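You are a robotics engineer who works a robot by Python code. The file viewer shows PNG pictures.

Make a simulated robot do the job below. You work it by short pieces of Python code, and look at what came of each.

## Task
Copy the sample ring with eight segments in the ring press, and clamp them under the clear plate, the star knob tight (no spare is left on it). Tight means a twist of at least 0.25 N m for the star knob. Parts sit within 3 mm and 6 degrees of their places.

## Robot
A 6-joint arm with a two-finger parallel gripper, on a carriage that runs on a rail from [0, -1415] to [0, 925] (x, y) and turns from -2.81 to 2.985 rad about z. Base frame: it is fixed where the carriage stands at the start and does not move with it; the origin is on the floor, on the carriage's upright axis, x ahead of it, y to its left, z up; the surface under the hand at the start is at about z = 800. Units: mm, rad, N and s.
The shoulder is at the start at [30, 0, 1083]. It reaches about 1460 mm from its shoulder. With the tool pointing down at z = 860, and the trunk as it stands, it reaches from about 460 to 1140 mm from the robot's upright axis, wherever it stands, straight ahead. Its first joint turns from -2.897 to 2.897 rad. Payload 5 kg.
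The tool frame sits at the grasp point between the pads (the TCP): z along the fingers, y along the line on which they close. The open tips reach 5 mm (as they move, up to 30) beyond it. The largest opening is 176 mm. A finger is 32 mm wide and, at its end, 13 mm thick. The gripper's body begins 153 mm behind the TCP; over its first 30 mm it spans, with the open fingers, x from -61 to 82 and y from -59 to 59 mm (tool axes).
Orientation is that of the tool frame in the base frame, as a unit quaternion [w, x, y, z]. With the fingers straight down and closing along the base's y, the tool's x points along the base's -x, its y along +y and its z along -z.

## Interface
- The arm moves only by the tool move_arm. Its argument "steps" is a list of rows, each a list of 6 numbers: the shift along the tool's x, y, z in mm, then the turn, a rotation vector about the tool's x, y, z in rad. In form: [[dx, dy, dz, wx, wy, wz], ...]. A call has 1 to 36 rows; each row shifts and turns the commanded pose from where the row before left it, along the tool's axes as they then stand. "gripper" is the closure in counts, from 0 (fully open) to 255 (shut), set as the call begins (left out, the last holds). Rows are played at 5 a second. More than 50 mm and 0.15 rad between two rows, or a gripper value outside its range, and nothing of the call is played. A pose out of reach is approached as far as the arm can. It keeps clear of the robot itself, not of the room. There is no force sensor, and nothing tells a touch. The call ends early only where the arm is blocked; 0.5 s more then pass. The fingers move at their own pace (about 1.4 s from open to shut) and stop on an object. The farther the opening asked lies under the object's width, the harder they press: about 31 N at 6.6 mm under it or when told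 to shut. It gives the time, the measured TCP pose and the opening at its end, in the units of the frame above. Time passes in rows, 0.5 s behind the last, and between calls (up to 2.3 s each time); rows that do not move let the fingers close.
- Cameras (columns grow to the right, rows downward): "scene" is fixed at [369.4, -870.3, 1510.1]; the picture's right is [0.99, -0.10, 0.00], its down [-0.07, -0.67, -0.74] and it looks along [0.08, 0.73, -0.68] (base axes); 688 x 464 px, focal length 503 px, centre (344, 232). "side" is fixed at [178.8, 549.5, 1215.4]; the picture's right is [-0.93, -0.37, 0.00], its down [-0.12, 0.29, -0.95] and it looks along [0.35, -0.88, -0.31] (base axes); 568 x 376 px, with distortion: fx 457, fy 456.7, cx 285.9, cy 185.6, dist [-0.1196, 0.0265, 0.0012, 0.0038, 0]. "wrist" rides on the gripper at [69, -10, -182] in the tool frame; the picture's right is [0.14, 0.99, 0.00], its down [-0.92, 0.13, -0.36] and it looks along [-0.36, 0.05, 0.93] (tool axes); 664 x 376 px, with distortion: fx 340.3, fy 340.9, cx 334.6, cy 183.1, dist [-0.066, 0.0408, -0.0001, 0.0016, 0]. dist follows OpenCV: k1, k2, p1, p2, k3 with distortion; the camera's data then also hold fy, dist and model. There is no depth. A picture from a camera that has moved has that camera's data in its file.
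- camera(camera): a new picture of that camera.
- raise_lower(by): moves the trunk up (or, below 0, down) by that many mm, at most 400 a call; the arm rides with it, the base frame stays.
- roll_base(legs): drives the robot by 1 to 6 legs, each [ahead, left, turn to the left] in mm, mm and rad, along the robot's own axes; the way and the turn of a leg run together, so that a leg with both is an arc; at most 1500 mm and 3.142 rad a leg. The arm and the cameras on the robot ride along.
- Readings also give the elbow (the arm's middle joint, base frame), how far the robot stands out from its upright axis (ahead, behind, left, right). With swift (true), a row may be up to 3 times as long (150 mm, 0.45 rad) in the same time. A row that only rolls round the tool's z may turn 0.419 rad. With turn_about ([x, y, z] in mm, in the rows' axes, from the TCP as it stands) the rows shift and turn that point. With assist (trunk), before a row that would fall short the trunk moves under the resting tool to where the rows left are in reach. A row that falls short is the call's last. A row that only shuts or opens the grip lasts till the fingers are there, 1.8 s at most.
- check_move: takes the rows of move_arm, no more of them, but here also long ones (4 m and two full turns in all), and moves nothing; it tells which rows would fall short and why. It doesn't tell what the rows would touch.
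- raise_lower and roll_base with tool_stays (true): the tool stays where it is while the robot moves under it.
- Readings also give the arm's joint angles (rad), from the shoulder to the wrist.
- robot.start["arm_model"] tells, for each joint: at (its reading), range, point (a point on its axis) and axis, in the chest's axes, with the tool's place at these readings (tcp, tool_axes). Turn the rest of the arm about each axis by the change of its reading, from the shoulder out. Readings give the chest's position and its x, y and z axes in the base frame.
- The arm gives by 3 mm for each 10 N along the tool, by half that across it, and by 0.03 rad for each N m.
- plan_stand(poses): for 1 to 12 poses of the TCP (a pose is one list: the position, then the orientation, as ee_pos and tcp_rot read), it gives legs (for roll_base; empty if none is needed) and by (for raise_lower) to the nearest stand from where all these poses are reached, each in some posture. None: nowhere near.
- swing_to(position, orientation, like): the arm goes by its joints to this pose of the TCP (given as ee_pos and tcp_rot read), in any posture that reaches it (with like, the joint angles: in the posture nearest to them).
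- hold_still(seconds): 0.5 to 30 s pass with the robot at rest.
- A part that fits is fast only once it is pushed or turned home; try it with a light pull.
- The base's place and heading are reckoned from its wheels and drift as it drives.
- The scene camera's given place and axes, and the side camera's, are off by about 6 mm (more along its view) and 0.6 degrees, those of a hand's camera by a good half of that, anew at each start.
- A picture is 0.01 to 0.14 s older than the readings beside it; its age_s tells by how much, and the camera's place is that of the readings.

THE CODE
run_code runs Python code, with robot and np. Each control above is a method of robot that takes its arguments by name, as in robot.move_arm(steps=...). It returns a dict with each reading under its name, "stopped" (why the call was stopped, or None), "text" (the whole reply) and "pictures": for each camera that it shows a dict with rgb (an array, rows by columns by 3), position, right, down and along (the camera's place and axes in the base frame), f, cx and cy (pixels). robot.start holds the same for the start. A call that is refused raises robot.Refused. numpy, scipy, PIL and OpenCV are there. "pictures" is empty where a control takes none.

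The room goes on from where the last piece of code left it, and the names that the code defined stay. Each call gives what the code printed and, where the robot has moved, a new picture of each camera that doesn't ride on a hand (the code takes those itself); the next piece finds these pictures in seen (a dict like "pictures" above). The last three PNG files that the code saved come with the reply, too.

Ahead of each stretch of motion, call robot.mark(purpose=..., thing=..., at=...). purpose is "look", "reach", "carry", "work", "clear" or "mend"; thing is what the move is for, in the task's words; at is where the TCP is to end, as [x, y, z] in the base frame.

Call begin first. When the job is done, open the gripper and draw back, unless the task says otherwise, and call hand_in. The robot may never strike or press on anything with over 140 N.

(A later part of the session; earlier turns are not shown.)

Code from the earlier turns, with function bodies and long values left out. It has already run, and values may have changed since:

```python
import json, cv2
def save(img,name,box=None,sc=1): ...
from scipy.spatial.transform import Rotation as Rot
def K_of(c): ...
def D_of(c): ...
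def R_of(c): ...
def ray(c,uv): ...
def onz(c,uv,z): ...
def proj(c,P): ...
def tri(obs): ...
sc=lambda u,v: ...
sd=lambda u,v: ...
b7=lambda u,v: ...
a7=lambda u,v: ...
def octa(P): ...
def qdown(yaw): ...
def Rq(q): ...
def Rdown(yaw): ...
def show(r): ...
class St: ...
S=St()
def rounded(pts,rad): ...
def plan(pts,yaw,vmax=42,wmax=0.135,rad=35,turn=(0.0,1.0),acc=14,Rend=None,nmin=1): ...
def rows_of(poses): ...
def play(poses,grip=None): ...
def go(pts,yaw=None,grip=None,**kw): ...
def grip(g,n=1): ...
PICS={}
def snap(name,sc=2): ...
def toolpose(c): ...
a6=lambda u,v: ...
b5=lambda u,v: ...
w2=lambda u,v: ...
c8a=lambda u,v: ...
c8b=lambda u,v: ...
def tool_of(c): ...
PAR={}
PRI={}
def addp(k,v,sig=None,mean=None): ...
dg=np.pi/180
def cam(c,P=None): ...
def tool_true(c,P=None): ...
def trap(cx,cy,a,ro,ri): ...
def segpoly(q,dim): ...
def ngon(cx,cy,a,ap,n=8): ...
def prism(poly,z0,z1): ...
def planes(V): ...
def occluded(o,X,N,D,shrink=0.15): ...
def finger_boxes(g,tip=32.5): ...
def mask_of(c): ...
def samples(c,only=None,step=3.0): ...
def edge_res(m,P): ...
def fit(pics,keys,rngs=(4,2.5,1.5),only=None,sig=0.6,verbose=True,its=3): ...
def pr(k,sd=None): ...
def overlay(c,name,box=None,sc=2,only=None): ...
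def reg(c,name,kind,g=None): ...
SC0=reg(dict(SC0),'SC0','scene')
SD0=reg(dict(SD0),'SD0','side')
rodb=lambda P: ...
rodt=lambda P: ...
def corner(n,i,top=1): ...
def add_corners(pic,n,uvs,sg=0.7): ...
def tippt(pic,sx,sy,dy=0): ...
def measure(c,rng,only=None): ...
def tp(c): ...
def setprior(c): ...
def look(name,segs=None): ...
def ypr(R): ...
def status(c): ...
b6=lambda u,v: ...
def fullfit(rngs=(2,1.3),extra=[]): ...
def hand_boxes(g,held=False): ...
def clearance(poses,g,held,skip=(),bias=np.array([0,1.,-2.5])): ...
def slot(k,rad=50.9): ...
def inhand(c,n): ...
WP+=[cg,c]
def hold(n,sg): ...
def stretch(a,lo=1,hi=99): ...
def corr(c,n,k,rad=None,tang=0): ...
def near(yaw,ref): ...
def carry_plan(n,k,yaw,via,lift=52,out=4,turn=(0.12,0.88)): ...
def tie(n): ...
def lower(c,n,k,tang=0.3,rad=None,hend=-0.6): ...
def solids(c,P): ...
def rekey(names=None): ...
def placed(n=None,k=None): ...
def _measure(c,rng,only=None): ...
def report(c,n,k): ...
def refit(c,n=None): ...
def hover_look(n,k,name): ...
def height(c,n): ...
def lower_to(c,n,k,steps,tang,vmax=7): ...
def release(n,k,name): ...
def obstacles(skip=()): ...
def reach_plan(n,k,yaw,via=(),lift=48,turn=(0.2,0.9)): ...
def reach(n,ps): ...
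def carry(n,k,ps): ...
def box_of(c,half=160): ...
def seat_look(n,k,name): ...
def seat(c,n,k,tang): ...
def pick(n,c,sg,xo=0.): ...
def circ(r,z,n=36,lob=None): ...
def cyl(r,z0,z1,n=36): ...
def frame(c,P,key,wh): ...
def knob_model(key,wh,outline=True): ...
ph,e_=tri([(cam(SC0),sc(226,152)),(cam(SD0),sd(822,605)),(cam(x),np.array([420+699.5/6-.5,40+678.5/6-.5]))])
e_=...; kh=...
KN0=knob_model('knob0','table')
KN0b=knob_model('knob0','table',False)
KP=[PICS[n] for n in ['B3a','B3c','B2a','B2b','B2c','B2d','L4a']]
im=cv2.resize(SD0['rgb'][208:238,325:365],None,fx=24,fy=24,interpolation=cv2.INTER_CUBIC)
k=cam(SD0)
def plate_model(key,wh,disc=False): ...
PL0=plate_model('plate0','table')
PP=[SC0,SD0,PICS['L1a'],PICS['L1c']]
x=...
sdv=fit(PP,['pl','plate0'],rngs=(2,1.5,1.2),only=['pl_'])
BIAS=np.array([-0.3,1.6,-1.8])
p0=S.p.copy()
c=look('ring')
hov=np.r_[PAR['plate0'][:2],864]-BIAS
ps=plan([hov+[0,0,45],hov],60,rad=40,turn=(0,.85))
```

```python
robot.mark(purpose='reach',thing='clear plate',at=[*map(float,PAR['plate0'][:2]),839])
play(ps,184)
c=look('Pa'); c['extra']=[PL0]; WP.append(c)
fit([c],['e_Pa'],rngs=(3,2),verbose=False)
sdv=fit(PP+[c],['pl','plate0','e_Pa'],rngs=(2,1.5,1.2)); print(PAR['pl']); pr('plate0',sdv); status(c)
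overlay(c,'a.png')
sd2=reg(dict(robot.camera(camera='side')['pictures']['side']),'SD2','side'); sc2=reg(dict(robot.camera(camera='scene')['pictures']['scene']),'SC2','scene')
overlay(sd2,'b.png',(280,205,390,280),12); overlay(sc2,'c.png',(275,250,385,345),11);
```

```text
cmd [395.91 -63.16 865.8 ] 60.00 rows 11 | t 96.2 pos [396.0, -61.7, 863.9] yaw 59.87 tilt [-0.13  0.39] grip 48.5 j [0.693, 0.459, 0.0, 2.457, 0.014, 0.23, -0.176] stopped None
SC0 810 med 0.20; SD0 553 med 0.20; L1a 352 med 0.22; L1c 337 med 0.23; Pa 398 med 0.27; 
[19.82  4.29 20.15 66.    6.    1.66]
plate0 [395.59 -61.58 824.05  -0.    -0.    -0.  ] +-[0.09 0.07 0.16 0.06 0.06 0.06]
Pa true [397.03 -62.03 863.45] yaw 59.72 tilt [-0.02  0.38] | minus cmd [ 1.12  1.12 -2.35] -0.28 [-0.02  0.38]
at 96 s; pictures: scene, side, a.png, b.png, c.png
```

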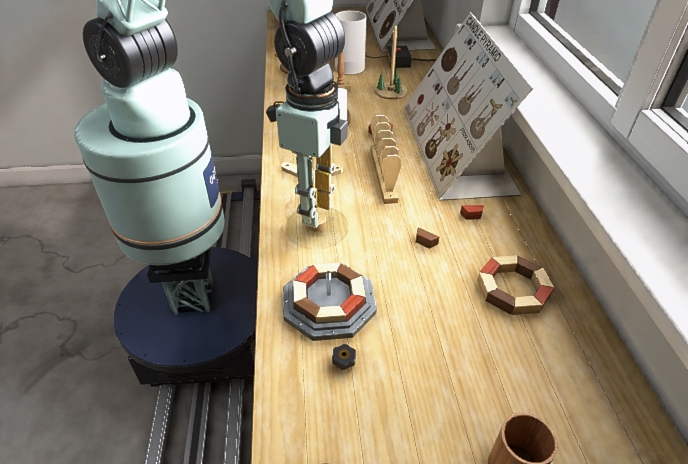

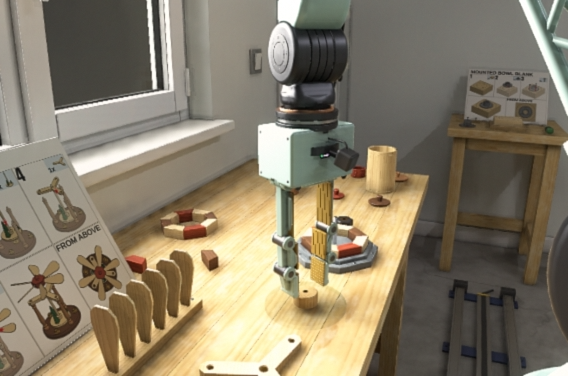

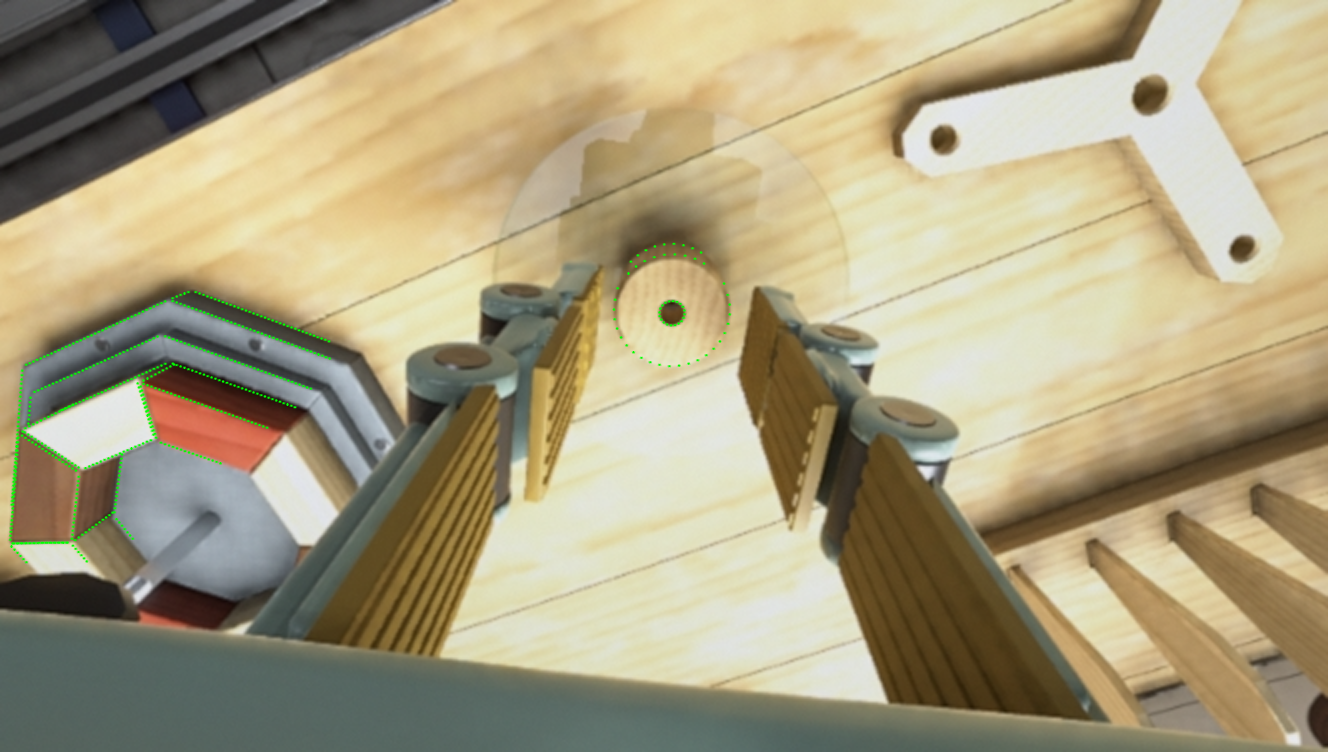

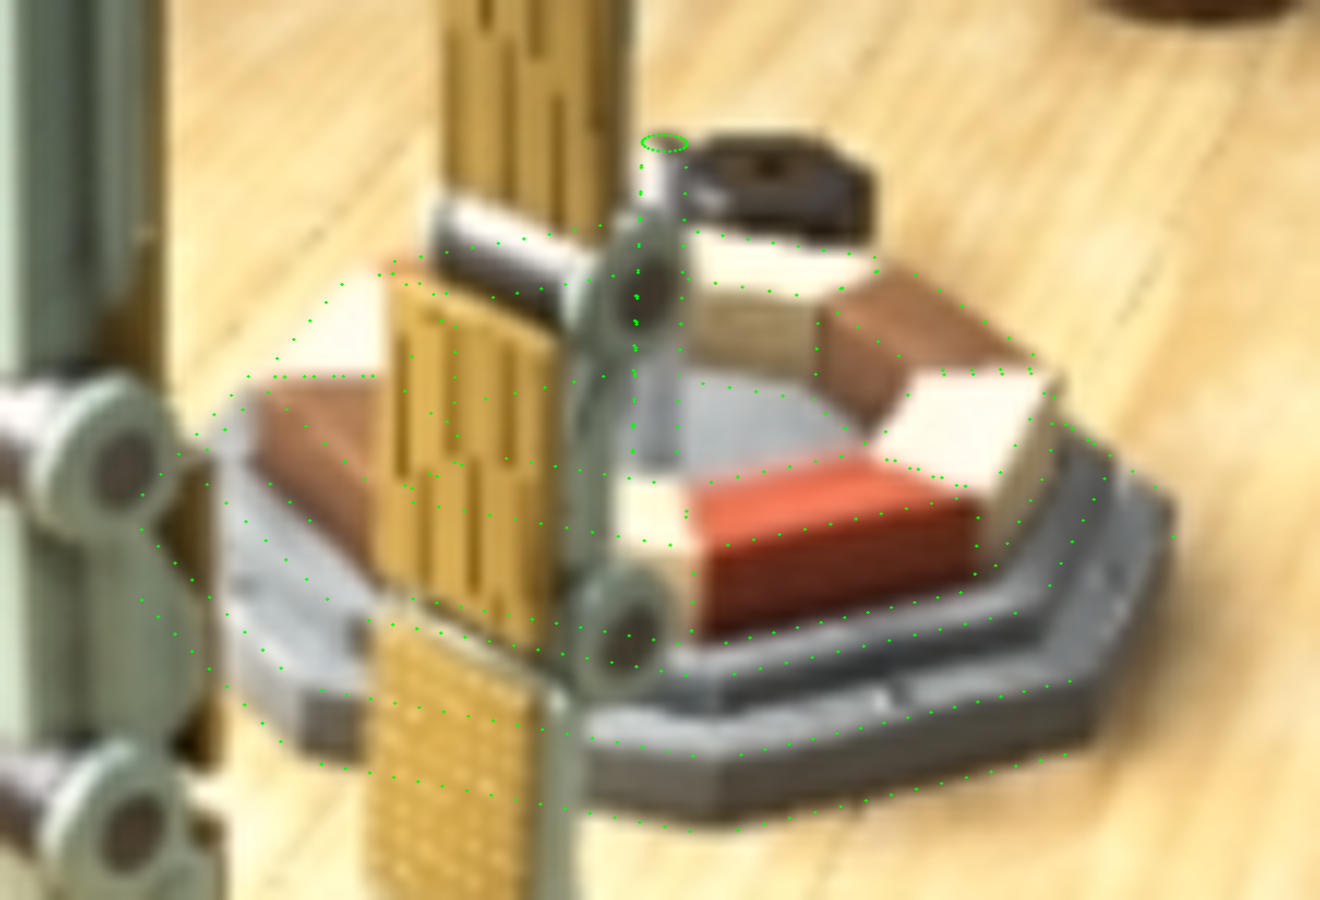

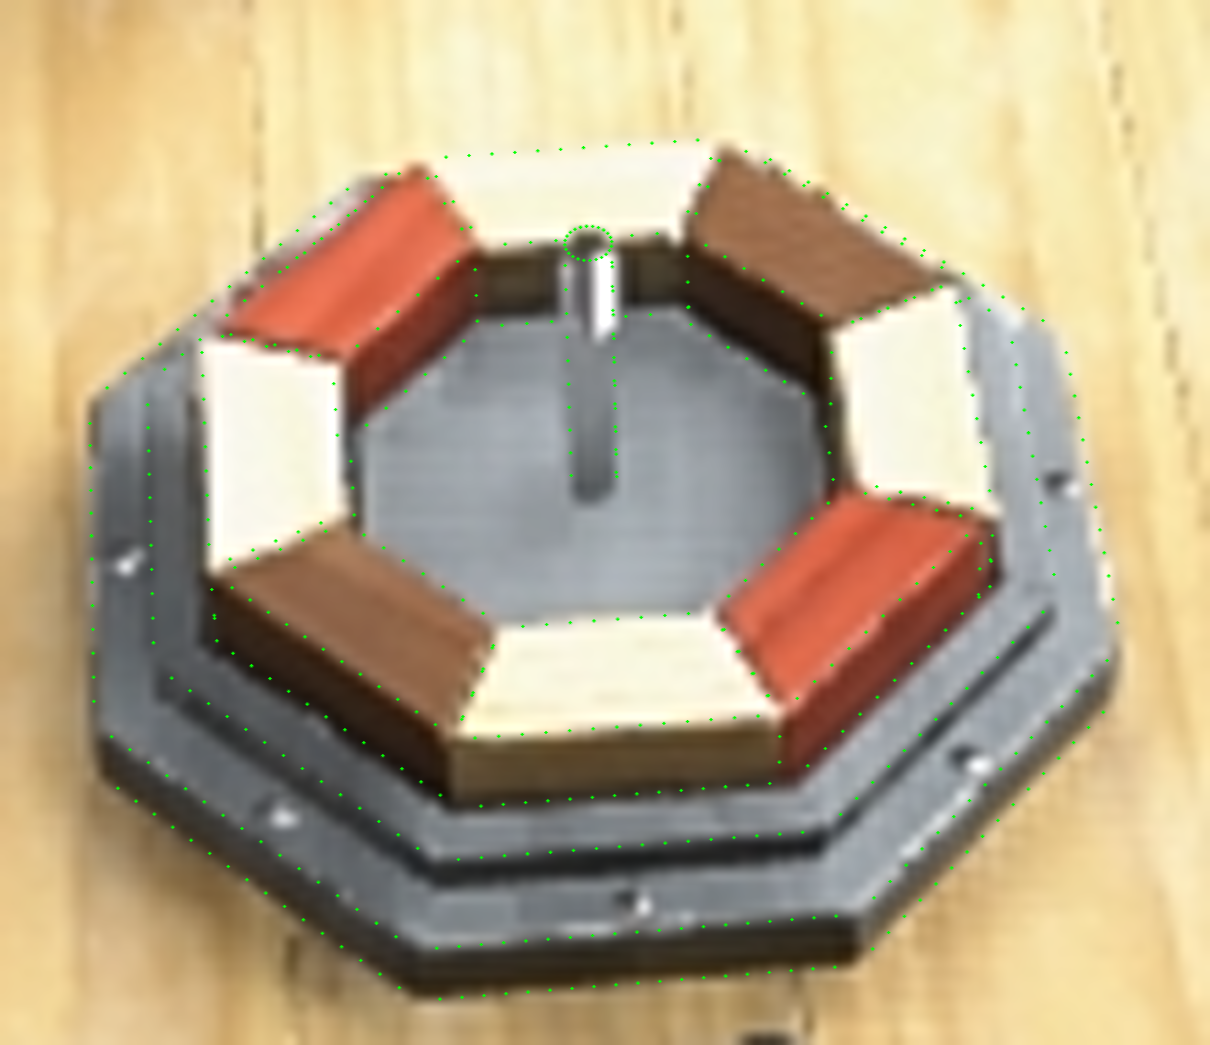

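```python
p,R=tool_true(c); p0=S.p.copy()
d=np.r_[PAR['plate0'][:2]-p[:2]+[0.3,0],840.3-p[2]]; print(d)
go([p0+[d[0],d[1],-6],p0+d],vmax=12,rad=3)
grip(218)
g=look('Pc'); p,R=tool_true(g)
addp('h_pl',[0,0,16.2,0,0,0],[2,.5,2,.3*dg,.3*dg,1e-3]); PLH=plate_model('h_pl','hand'); g['extra']=[PLH]
fit([g],['e_Pc','h_pl'],rngs=(3,2,1.3)); p,R=tool_true(g); status(g); pr('h_pl'); print('hz by height',p[2]-PAR['plate0'][2])
overlay(g,'a.png',(260,90,420,230),7)
assert 37<S.r['grip_width']<42
```

```text
[ -1.14   0.46 -23.15]
cmd [394.77 -62.7  842.65] 60.00 rows 3 | t 97.2 pos [395.4, -61.6, 842.8] yaw 59.87 tilt [0.01 0.47] grip 48.5 j [0.696, 0.501, 0.0, 2.471, 0.023, 0.175, -0.188] stopped None
cmd [394.77 -62.7  842.65] 60.00 rows 1 | t 98.0 pos [394.7, -60.1, 841.9] yaw 59.73 tilt [-0.14 -0.08] grip 40.0 j [0.691, 0.501, 0.0, 2.475, -0.021, 0.166, -0.14] stopped None
Pc 373 med 0.28; 
Pc true [394.87 -61.49 841.43] yaw 59.68 tilt [ 0.01 -0.07] | minus cmd [ 0.1   1.21 -1.22] -0.32 [ 0.01 -0.07]
h_pl [-0.2  -0.34 15.53 -0.   -0.05 -0.  ] 
hz by height 17.383899331902057
at 98 s; pictures: scene, side, a.png
```

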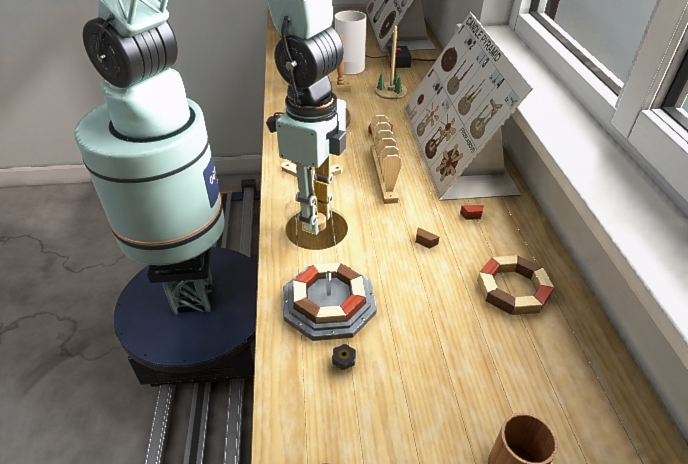

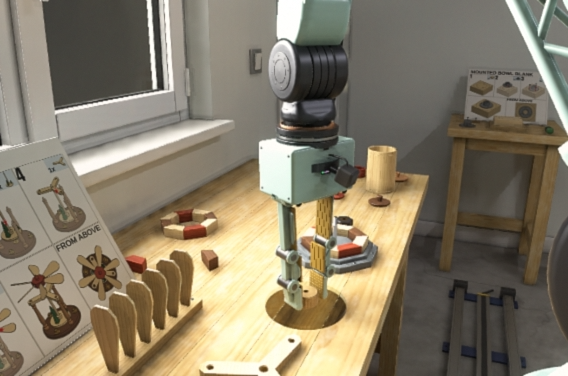

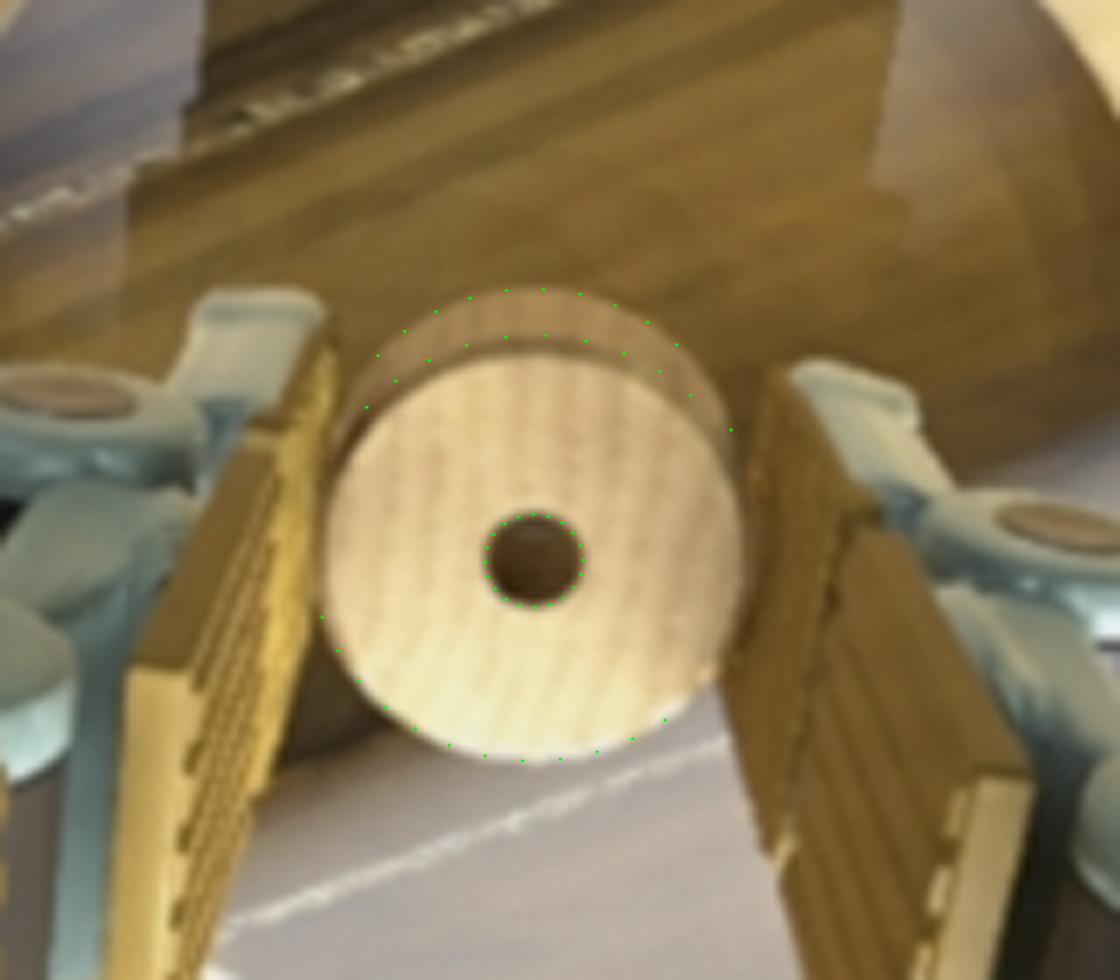

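```python
ZP=tool_true(g)[0][2]; PRI['h_pl']=(np.array([0,0,ZP-PAR['plate0'][2],0,0,0]),np.array([2,.5,.5,.3*dg,.3*dg,1e-3]))
ROD=np.r_[PAR['press'][:2],PAR['zt'][0]+PAR['pdim'][7]]; print(ROD)
BIAS=np.array([-0.3,1.6,-2.2]); p0=S.p.copy()
tgt=np.r_[ROD[:2],ZP+79.3+7]-BIAS
ps=plan([p0+[0,-10,104],tgt+[0,0,18],tgt],115,rad=30,turn=(0.1,.85),vmax=36)
print([np.round(q[0]+BIAS-[0,0,ZP],0).tolist() for q in ps]); print(robot.check_move(steps=rows_of(ps))['text'])
robot.mark(purpose='carry',thing='clear plate',at=[*map(float,ROD[:2]),float(ZP+37.5)])
play(ps)
c=look('Pd'); c['extra']=[PLH]
fit([c],['e_Pd'],rngs=(3,2),only=['base','rim','isl','B','L','R'],verbose=False); fit([c,g],['e_Pd','e_Pc','h_pl'],rngs=(2,1.5,1.2)); status(c); pr('h_pl')
def axis_off(c,key,H):
    o,Q=frame(c,PAR,key,'hand'); b=o-Q[:,2]*H
    print('bottom - rod top',b-ROD,'top',o-ROD,'lean',np.degrees(Q[:2,2])); return b-ROD
axis_off(c,'h_pl',28)
overlay(c,'a.png',(190,20,490,290),4); save(c['rgb'],'b.png',(190,20,490,290),4)
```

```text
[ 405.71 -265.24  875.01]
[[394.0, -62.0, 5.0], [394.0, -64.0, 25.0], [394.0, -67.0, 57.0], [395.0, -72.0, 86.0], [396.0, -90.0, 102.0], [397.0, -113.0, 103.0], [398.0, -136.0, 103.0], [400.0, -160.0, 104.0], [401.0, -187.0, 104.0], [403.0, -218.0, 104.0], [405.0, -251.0, 103.0], [406.0, -265.0, 93.0], [406.0, -265.0, 86.0]]
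every row is in reach
cmd [ 406.01 -266.84  929.93] 115.00 rows 13 | t 101.0 pos [405.2, -266.4, 929.1] yaw 114.82 tilt [0. 0.] grip 40.0 j [0.935, 0.485, 0.0, 2.098, 0.002, 0.559, -1.368] stopped None
Pd 490 med 0.31; Pc 362 med 0.28; 
Pd true [ 406.01 -265.98  929.58] yaw 114.82 tilt [-0.06  0.05] | minus cmd [ 0.01  0.87 -0.36] -0.18 [-0.06  0.05]
h_pl [-0.62 -0.28 16.87 -0.04 -0.12 -0.  ] 
bottom - rod top [ 0.98 -0.65  9.69] top [ 0.97 -0.71 37.69] lean [-0.03 -0.13]
at 101 s; pictures: scene, side, a.png, b.png
```

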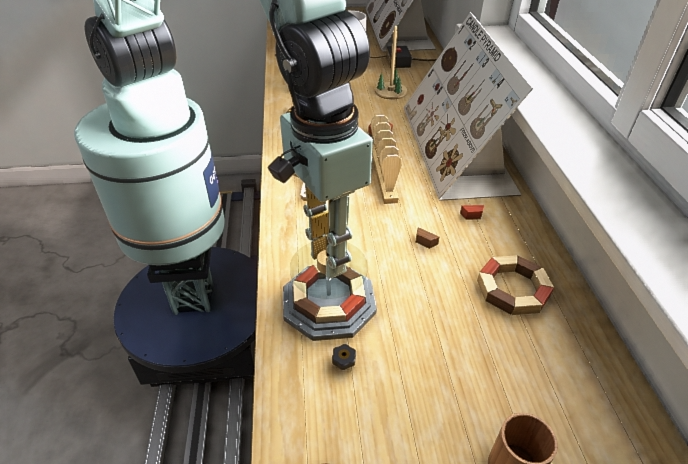

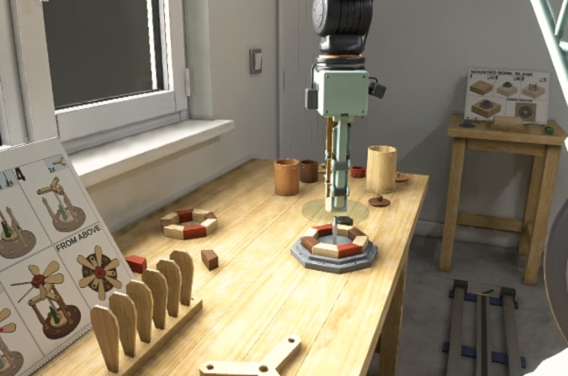

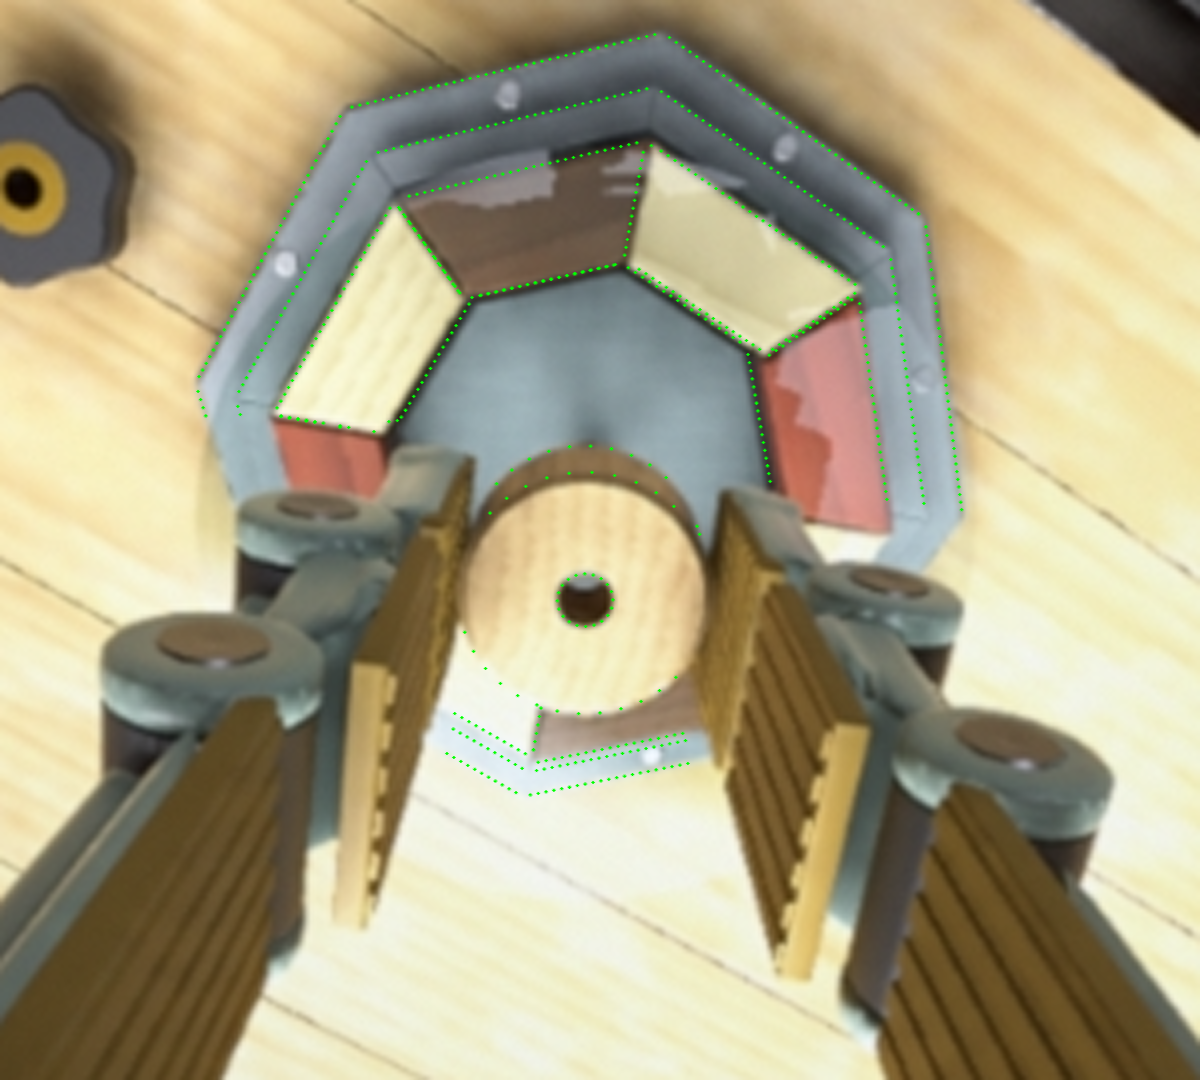

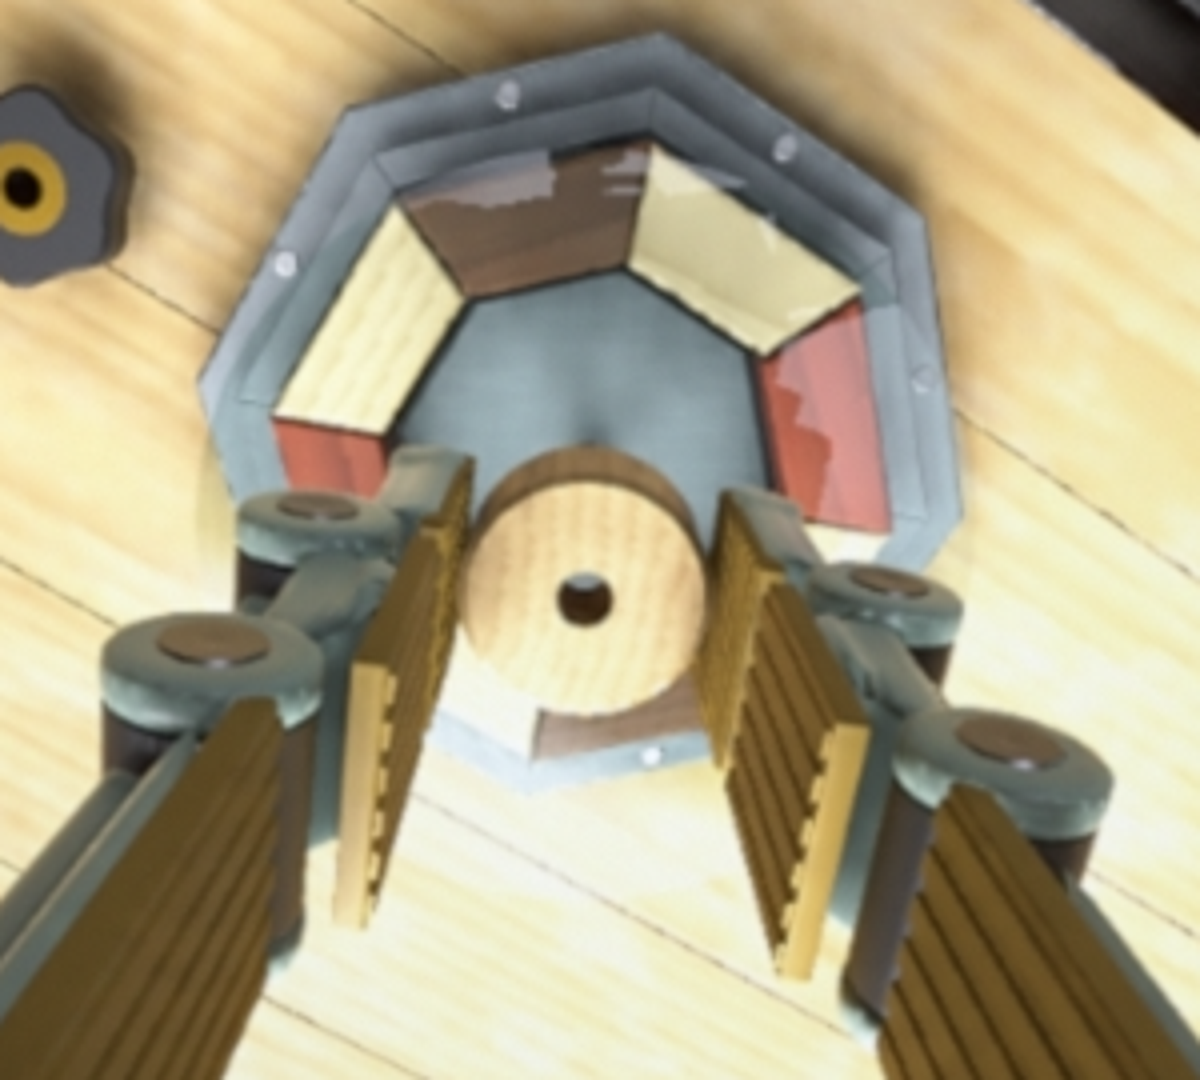

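```python
def plook(name,model,key,H,only=['base','rim','B','L','R']):
    c=look(name); c['extra']=[model]
    fit([c],['e_'+name],rngs=(3,2,1.3),only=only,verbose=False); status(c); o=axis_off(c,key,H)
    overlay(c,'a.png',(190,20,490,290),4); return c,o
p0=S.p.copy()
go([p0+[-0.9,0.45,-7.2]],vmax=5)
c,o=plook('Pe',PLH,'h_pl',28)
```

```text
cmd [ 405.11 -266.39  922.73] 115.00 rows 2 | t 101.9 pos [405.6, -264.9, 922.0] yaw 114.82 tilt [0.09 0.14] grip 40.0 j [0.935, 0.494, 0.0, 2.103, 0.003, 0.546, -1.367] stopped None
Pe true [ 406.16 -264.79  921.98] yaw 114.76 tilt [0.   0.07] | minus cmd [ 1.06  1.6  -0.75] -0.24 [0.   0.07]
bottom - rod top [1.18 0.55 2.1 ] top [ 1.14  0.48 30.1 ] lean [-0.09 -0.16]
at 102 s; pictures: scene, side, a.png
```

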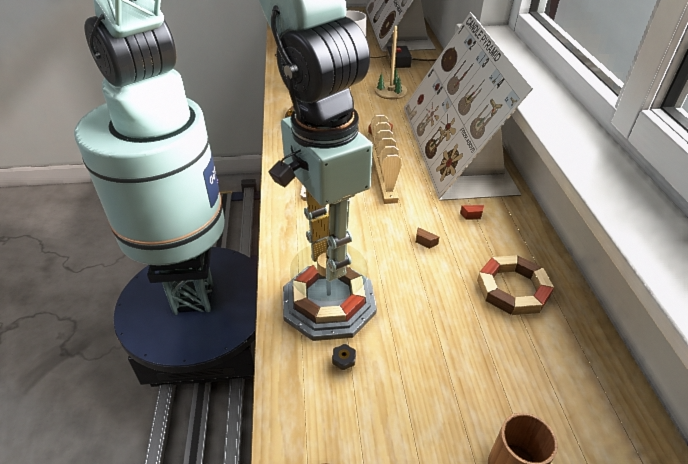

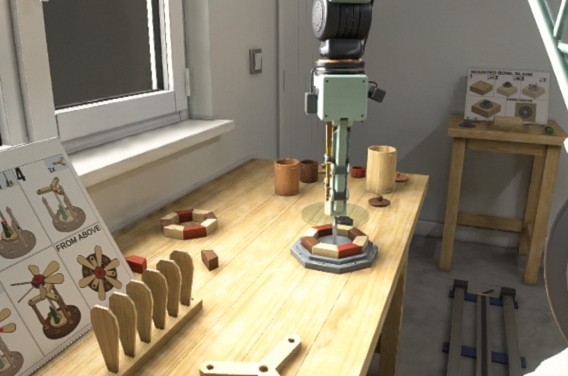

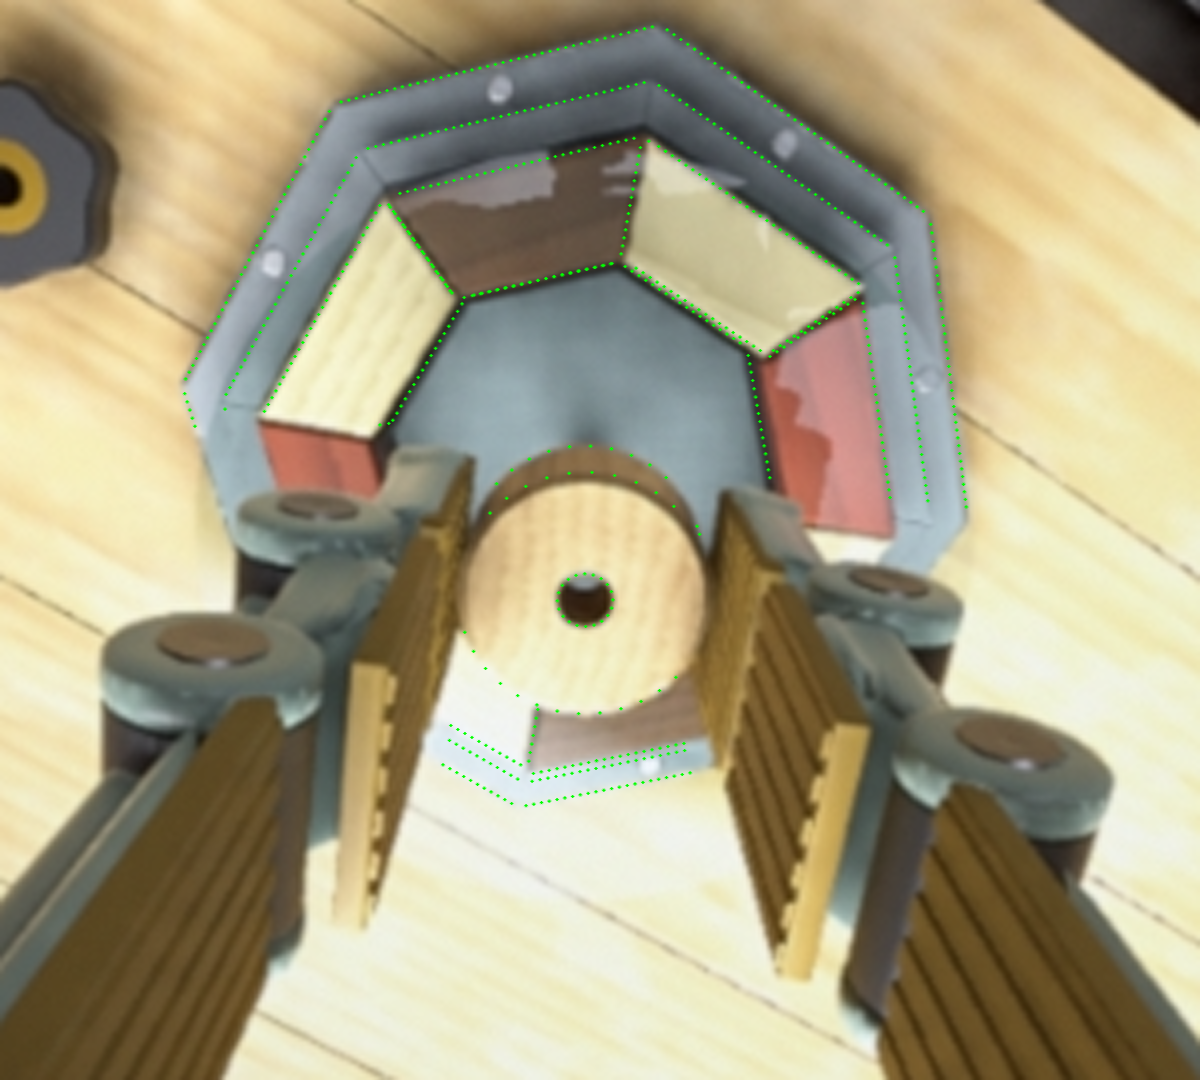

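```python
p0=S.p.copy()
play([(p0+[-1.3,-0.6,-0.5],S.R,S.yaw),(p0+[-1.3,-0.6,-2],S.R,S.yaw),(p0+[-1.3,-0.6,-4.5],S.R,S.yaw),(p0+[-1.3,-0.6,-7],S.R,S.yaw)])
c,o=plook('Pf',PLH,'h_pl',28)
```

```text
cmd [ 403.81 -266.99  915.73] 115.00 rows 4 | t 103.0 pos [402.3, -265.5, 914.5] yaw 114.82 tilt [0.22 0.05] grip 40.0 j [0.939, 0.501, 0.0, 2.112, 0.009, 0.525, -1.375] stopped None
Pf true [ 403.76 -265.13  915.15] yaw 114.70 tilt [0.29 0.03] | minus cmd [-0.05  1.86 -0.58] -0.30 [0.29 0.03]
bottom - rod top [-1.    0.18 -4.73] top [-1.19  0.12 23.27] lean [-0.38 -0.11]
at 103 s; pictures: scene, side, a.png
```

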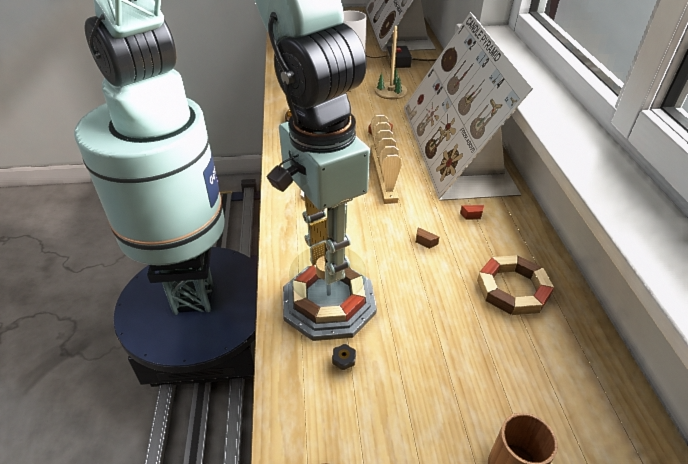

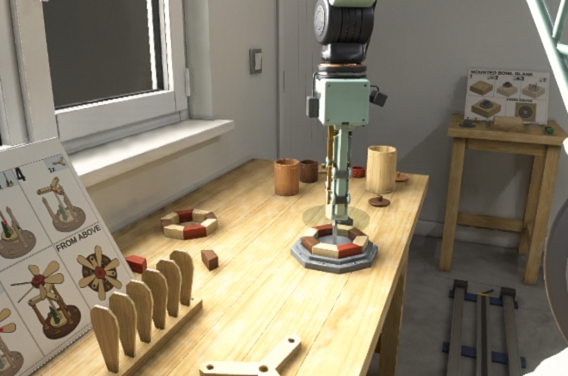

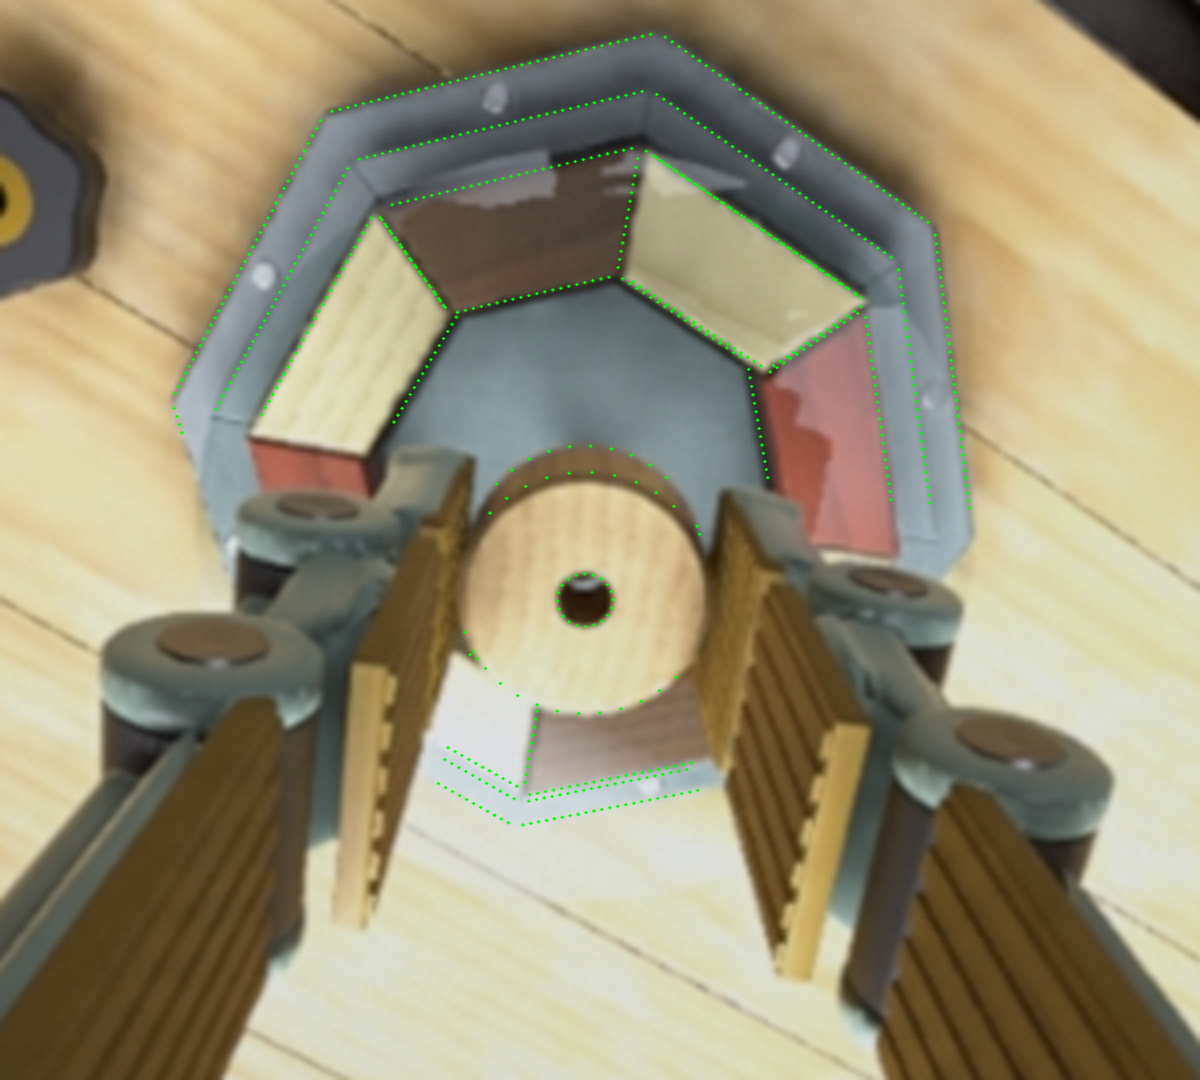

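```python
p0=S.p.copy()
r=go([p0+[0.7,0,-3],p0+[0.7,0,-11]],vmax=5,rad=1)
lag=r['ee_pos'][2]-S.p[2]; print('lag',lag)
c,o=plook('Pg',PLH,'h_pl',28)
if lag<1.0:
    drop=(ROD[2]+o[2])-(PAR['zt'][0]+PAR['floor'][0]+PAR['dim'][2]); print('drop',drop)
    r=go([S.p+[-0.5*o[0],-0.5*o[1],-drop-0.3]],vmax=7)
    c,o=plook('Ph',PLH,'h_pl',28)
```

```text
cmd [ 404.51 -266.99  904.73] 115.00 rows 3 | t 104.1 pos [402.9, -265.6, 903.3] yaw 114.71 tilt [0.06 0.25] grip 40.0 j [0.937, 0.518, 0.0, 2.115, 0.003, 0.511, -1.37] stopped None
lag -1.4319573700591945
Pg true [ 403.95 -265.33  903.83] yaw 114.63 tilt [0.13 0.13] | minus cmd [-0.56  1.66 -0.9 ] -0.37 [0.13 0.13]
bottom - rod top [ -0.93   0.06 -16.05] top [-1.04 -0.05 11.95] lean [-0.22 -0.22]
drop 25.56469421423151
cmd [ 404.97 -267.02  878.87] 115.00 rows 5 | t 105.5 pos [403.6, -264.3, 880.1] yaw 114.71 tilt [0.11 0.02] grip 40.0 j [0.937, 0.55, 0.0, 2.129, 0.003, 0.463, -1.368] stopped None
Ph true [ 404.27 -264.93  880.22] yaw 114.67 tilt [ 0.13 -0.04] | minus cmd [-0.71  2.09  1.36] -0.33 [ 0.13 -0.04]
bottom - rod top [ -0.61   0.33 -39.66] top [ -0.72   0.31 -11.66] lean [-0.22 -0.04]
at 105 s; pictures: scene, side, a.png
```

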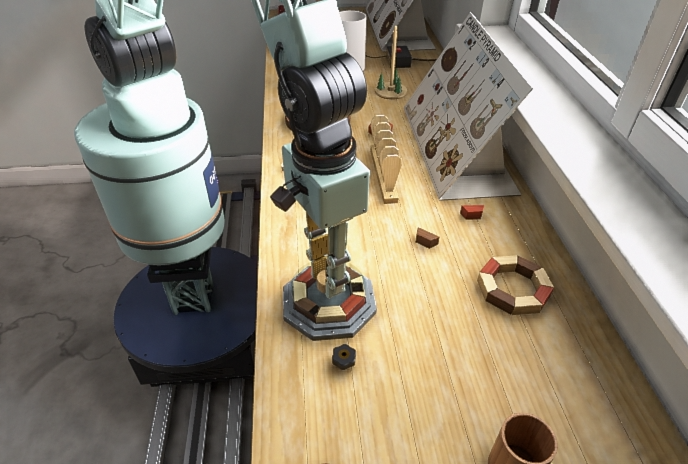

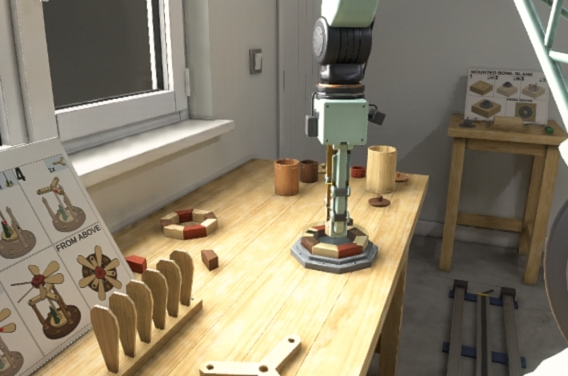

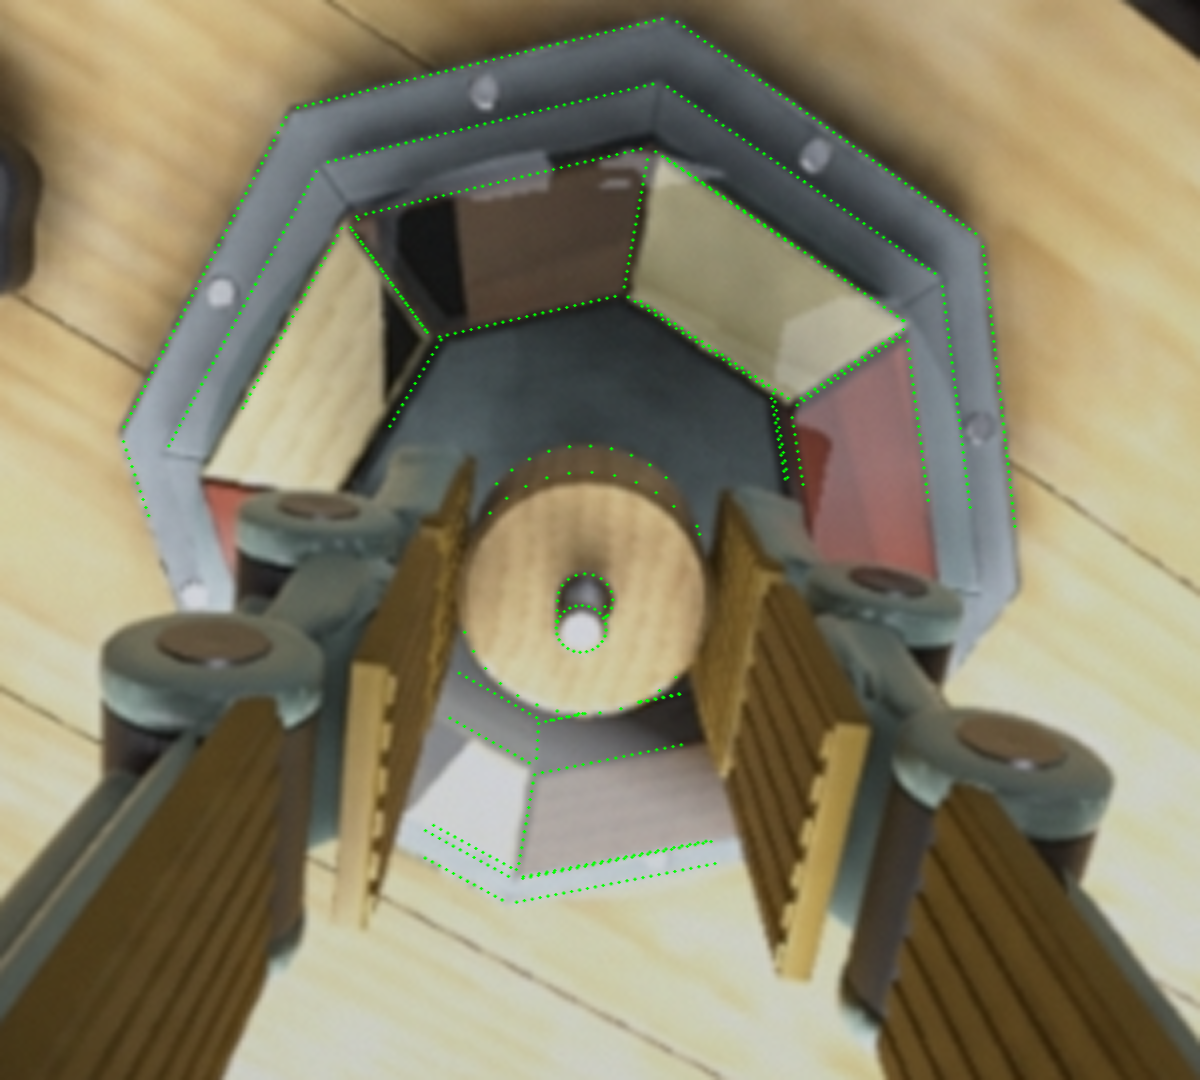

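```python
robot.mark(purpose='clear',thing='clear plate',at=[*map(float,ROD[:2]),920.])
grip(186)
addp('plate1',[*ROD[:2],862.,0,0,0],[2,2,2,1e-3,1e-3,1e-3]); PL1=plate_model('plate1','table')
c=look('Pi'); c['extra']=[PL1]; PI=c
fit([c],['e_Pi'],rngs=(3,2),only=['base','rim','B','L','R'],verbose=False); sdv=fit([c],['e_Pi','plate1'],rngs=(2,1.5,1.2),only=['base','rim','B','L','R','pl_','rod']); pr('plate1',sdv); status(c)
overlay(c,'b.png',(190,20,490,290),4)
BIAS=np.array([-0.5,1.5,-1.6]); p0=S.p.copy(); kq=PAR['knob0']
hov=np.r_[kq[:2],860]-BIAS
ps=plan([p0+[0,0,48],np.r_[hov[:2],p0[2]+40],hov],168.5+0.2,rad=28,turn=(0.12,.9))
print(clearance(ps,47,False,bias=BIAS),robot.check_move(steps=rows_of(ps))['text'])
print([np.round(q[0]+BIAS,0).tolist() for q in ps])
```

```text
cmd [ 404.97 -267.02  878.87] 115.00 rows 1 | t 106.2 pos [404.1, -263.8, 878.5] yaw 114.71 tilt [0.11 0.02] grip 47.3 j [0.937, 0.552, 0.0, 2.131, 0.002, 0.459, -1.368] stopped None
Pi 604 med 0.38; 
plate1 [ 404.7  -265.15  864.24    0.     -0.     -0.  ] +-[0.23 0.17 0.7  0.06 0.06 0.06]
Pi true [ 404.22 -265.    878.73] yaw 114.67 tilt [ 0.19 -0.06] | minus cmd [-0.75  2.02 -0.14] -0.33 [ 0.19 -0.06]
{'rod': 12.9, 'knob': 7.2} every row is in reach
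[[404.0, -266.0, 885.0], [405.0, -267.0, 909.0], [407.0, -288.0, 924.0], [410.0, -309.0, 923.0], [412.0, -327.0, 921.0], [414.0, -345.0, 920.0], [417.0, -364.0, 919.0], [419.0, -383.0, 914.0], [420.0, -394.0, 891.0], [420.0, -394.0, 868.0], [420.0, -394.0, 860.0]]
at 106 s; pictures: scene, side, b.png
```

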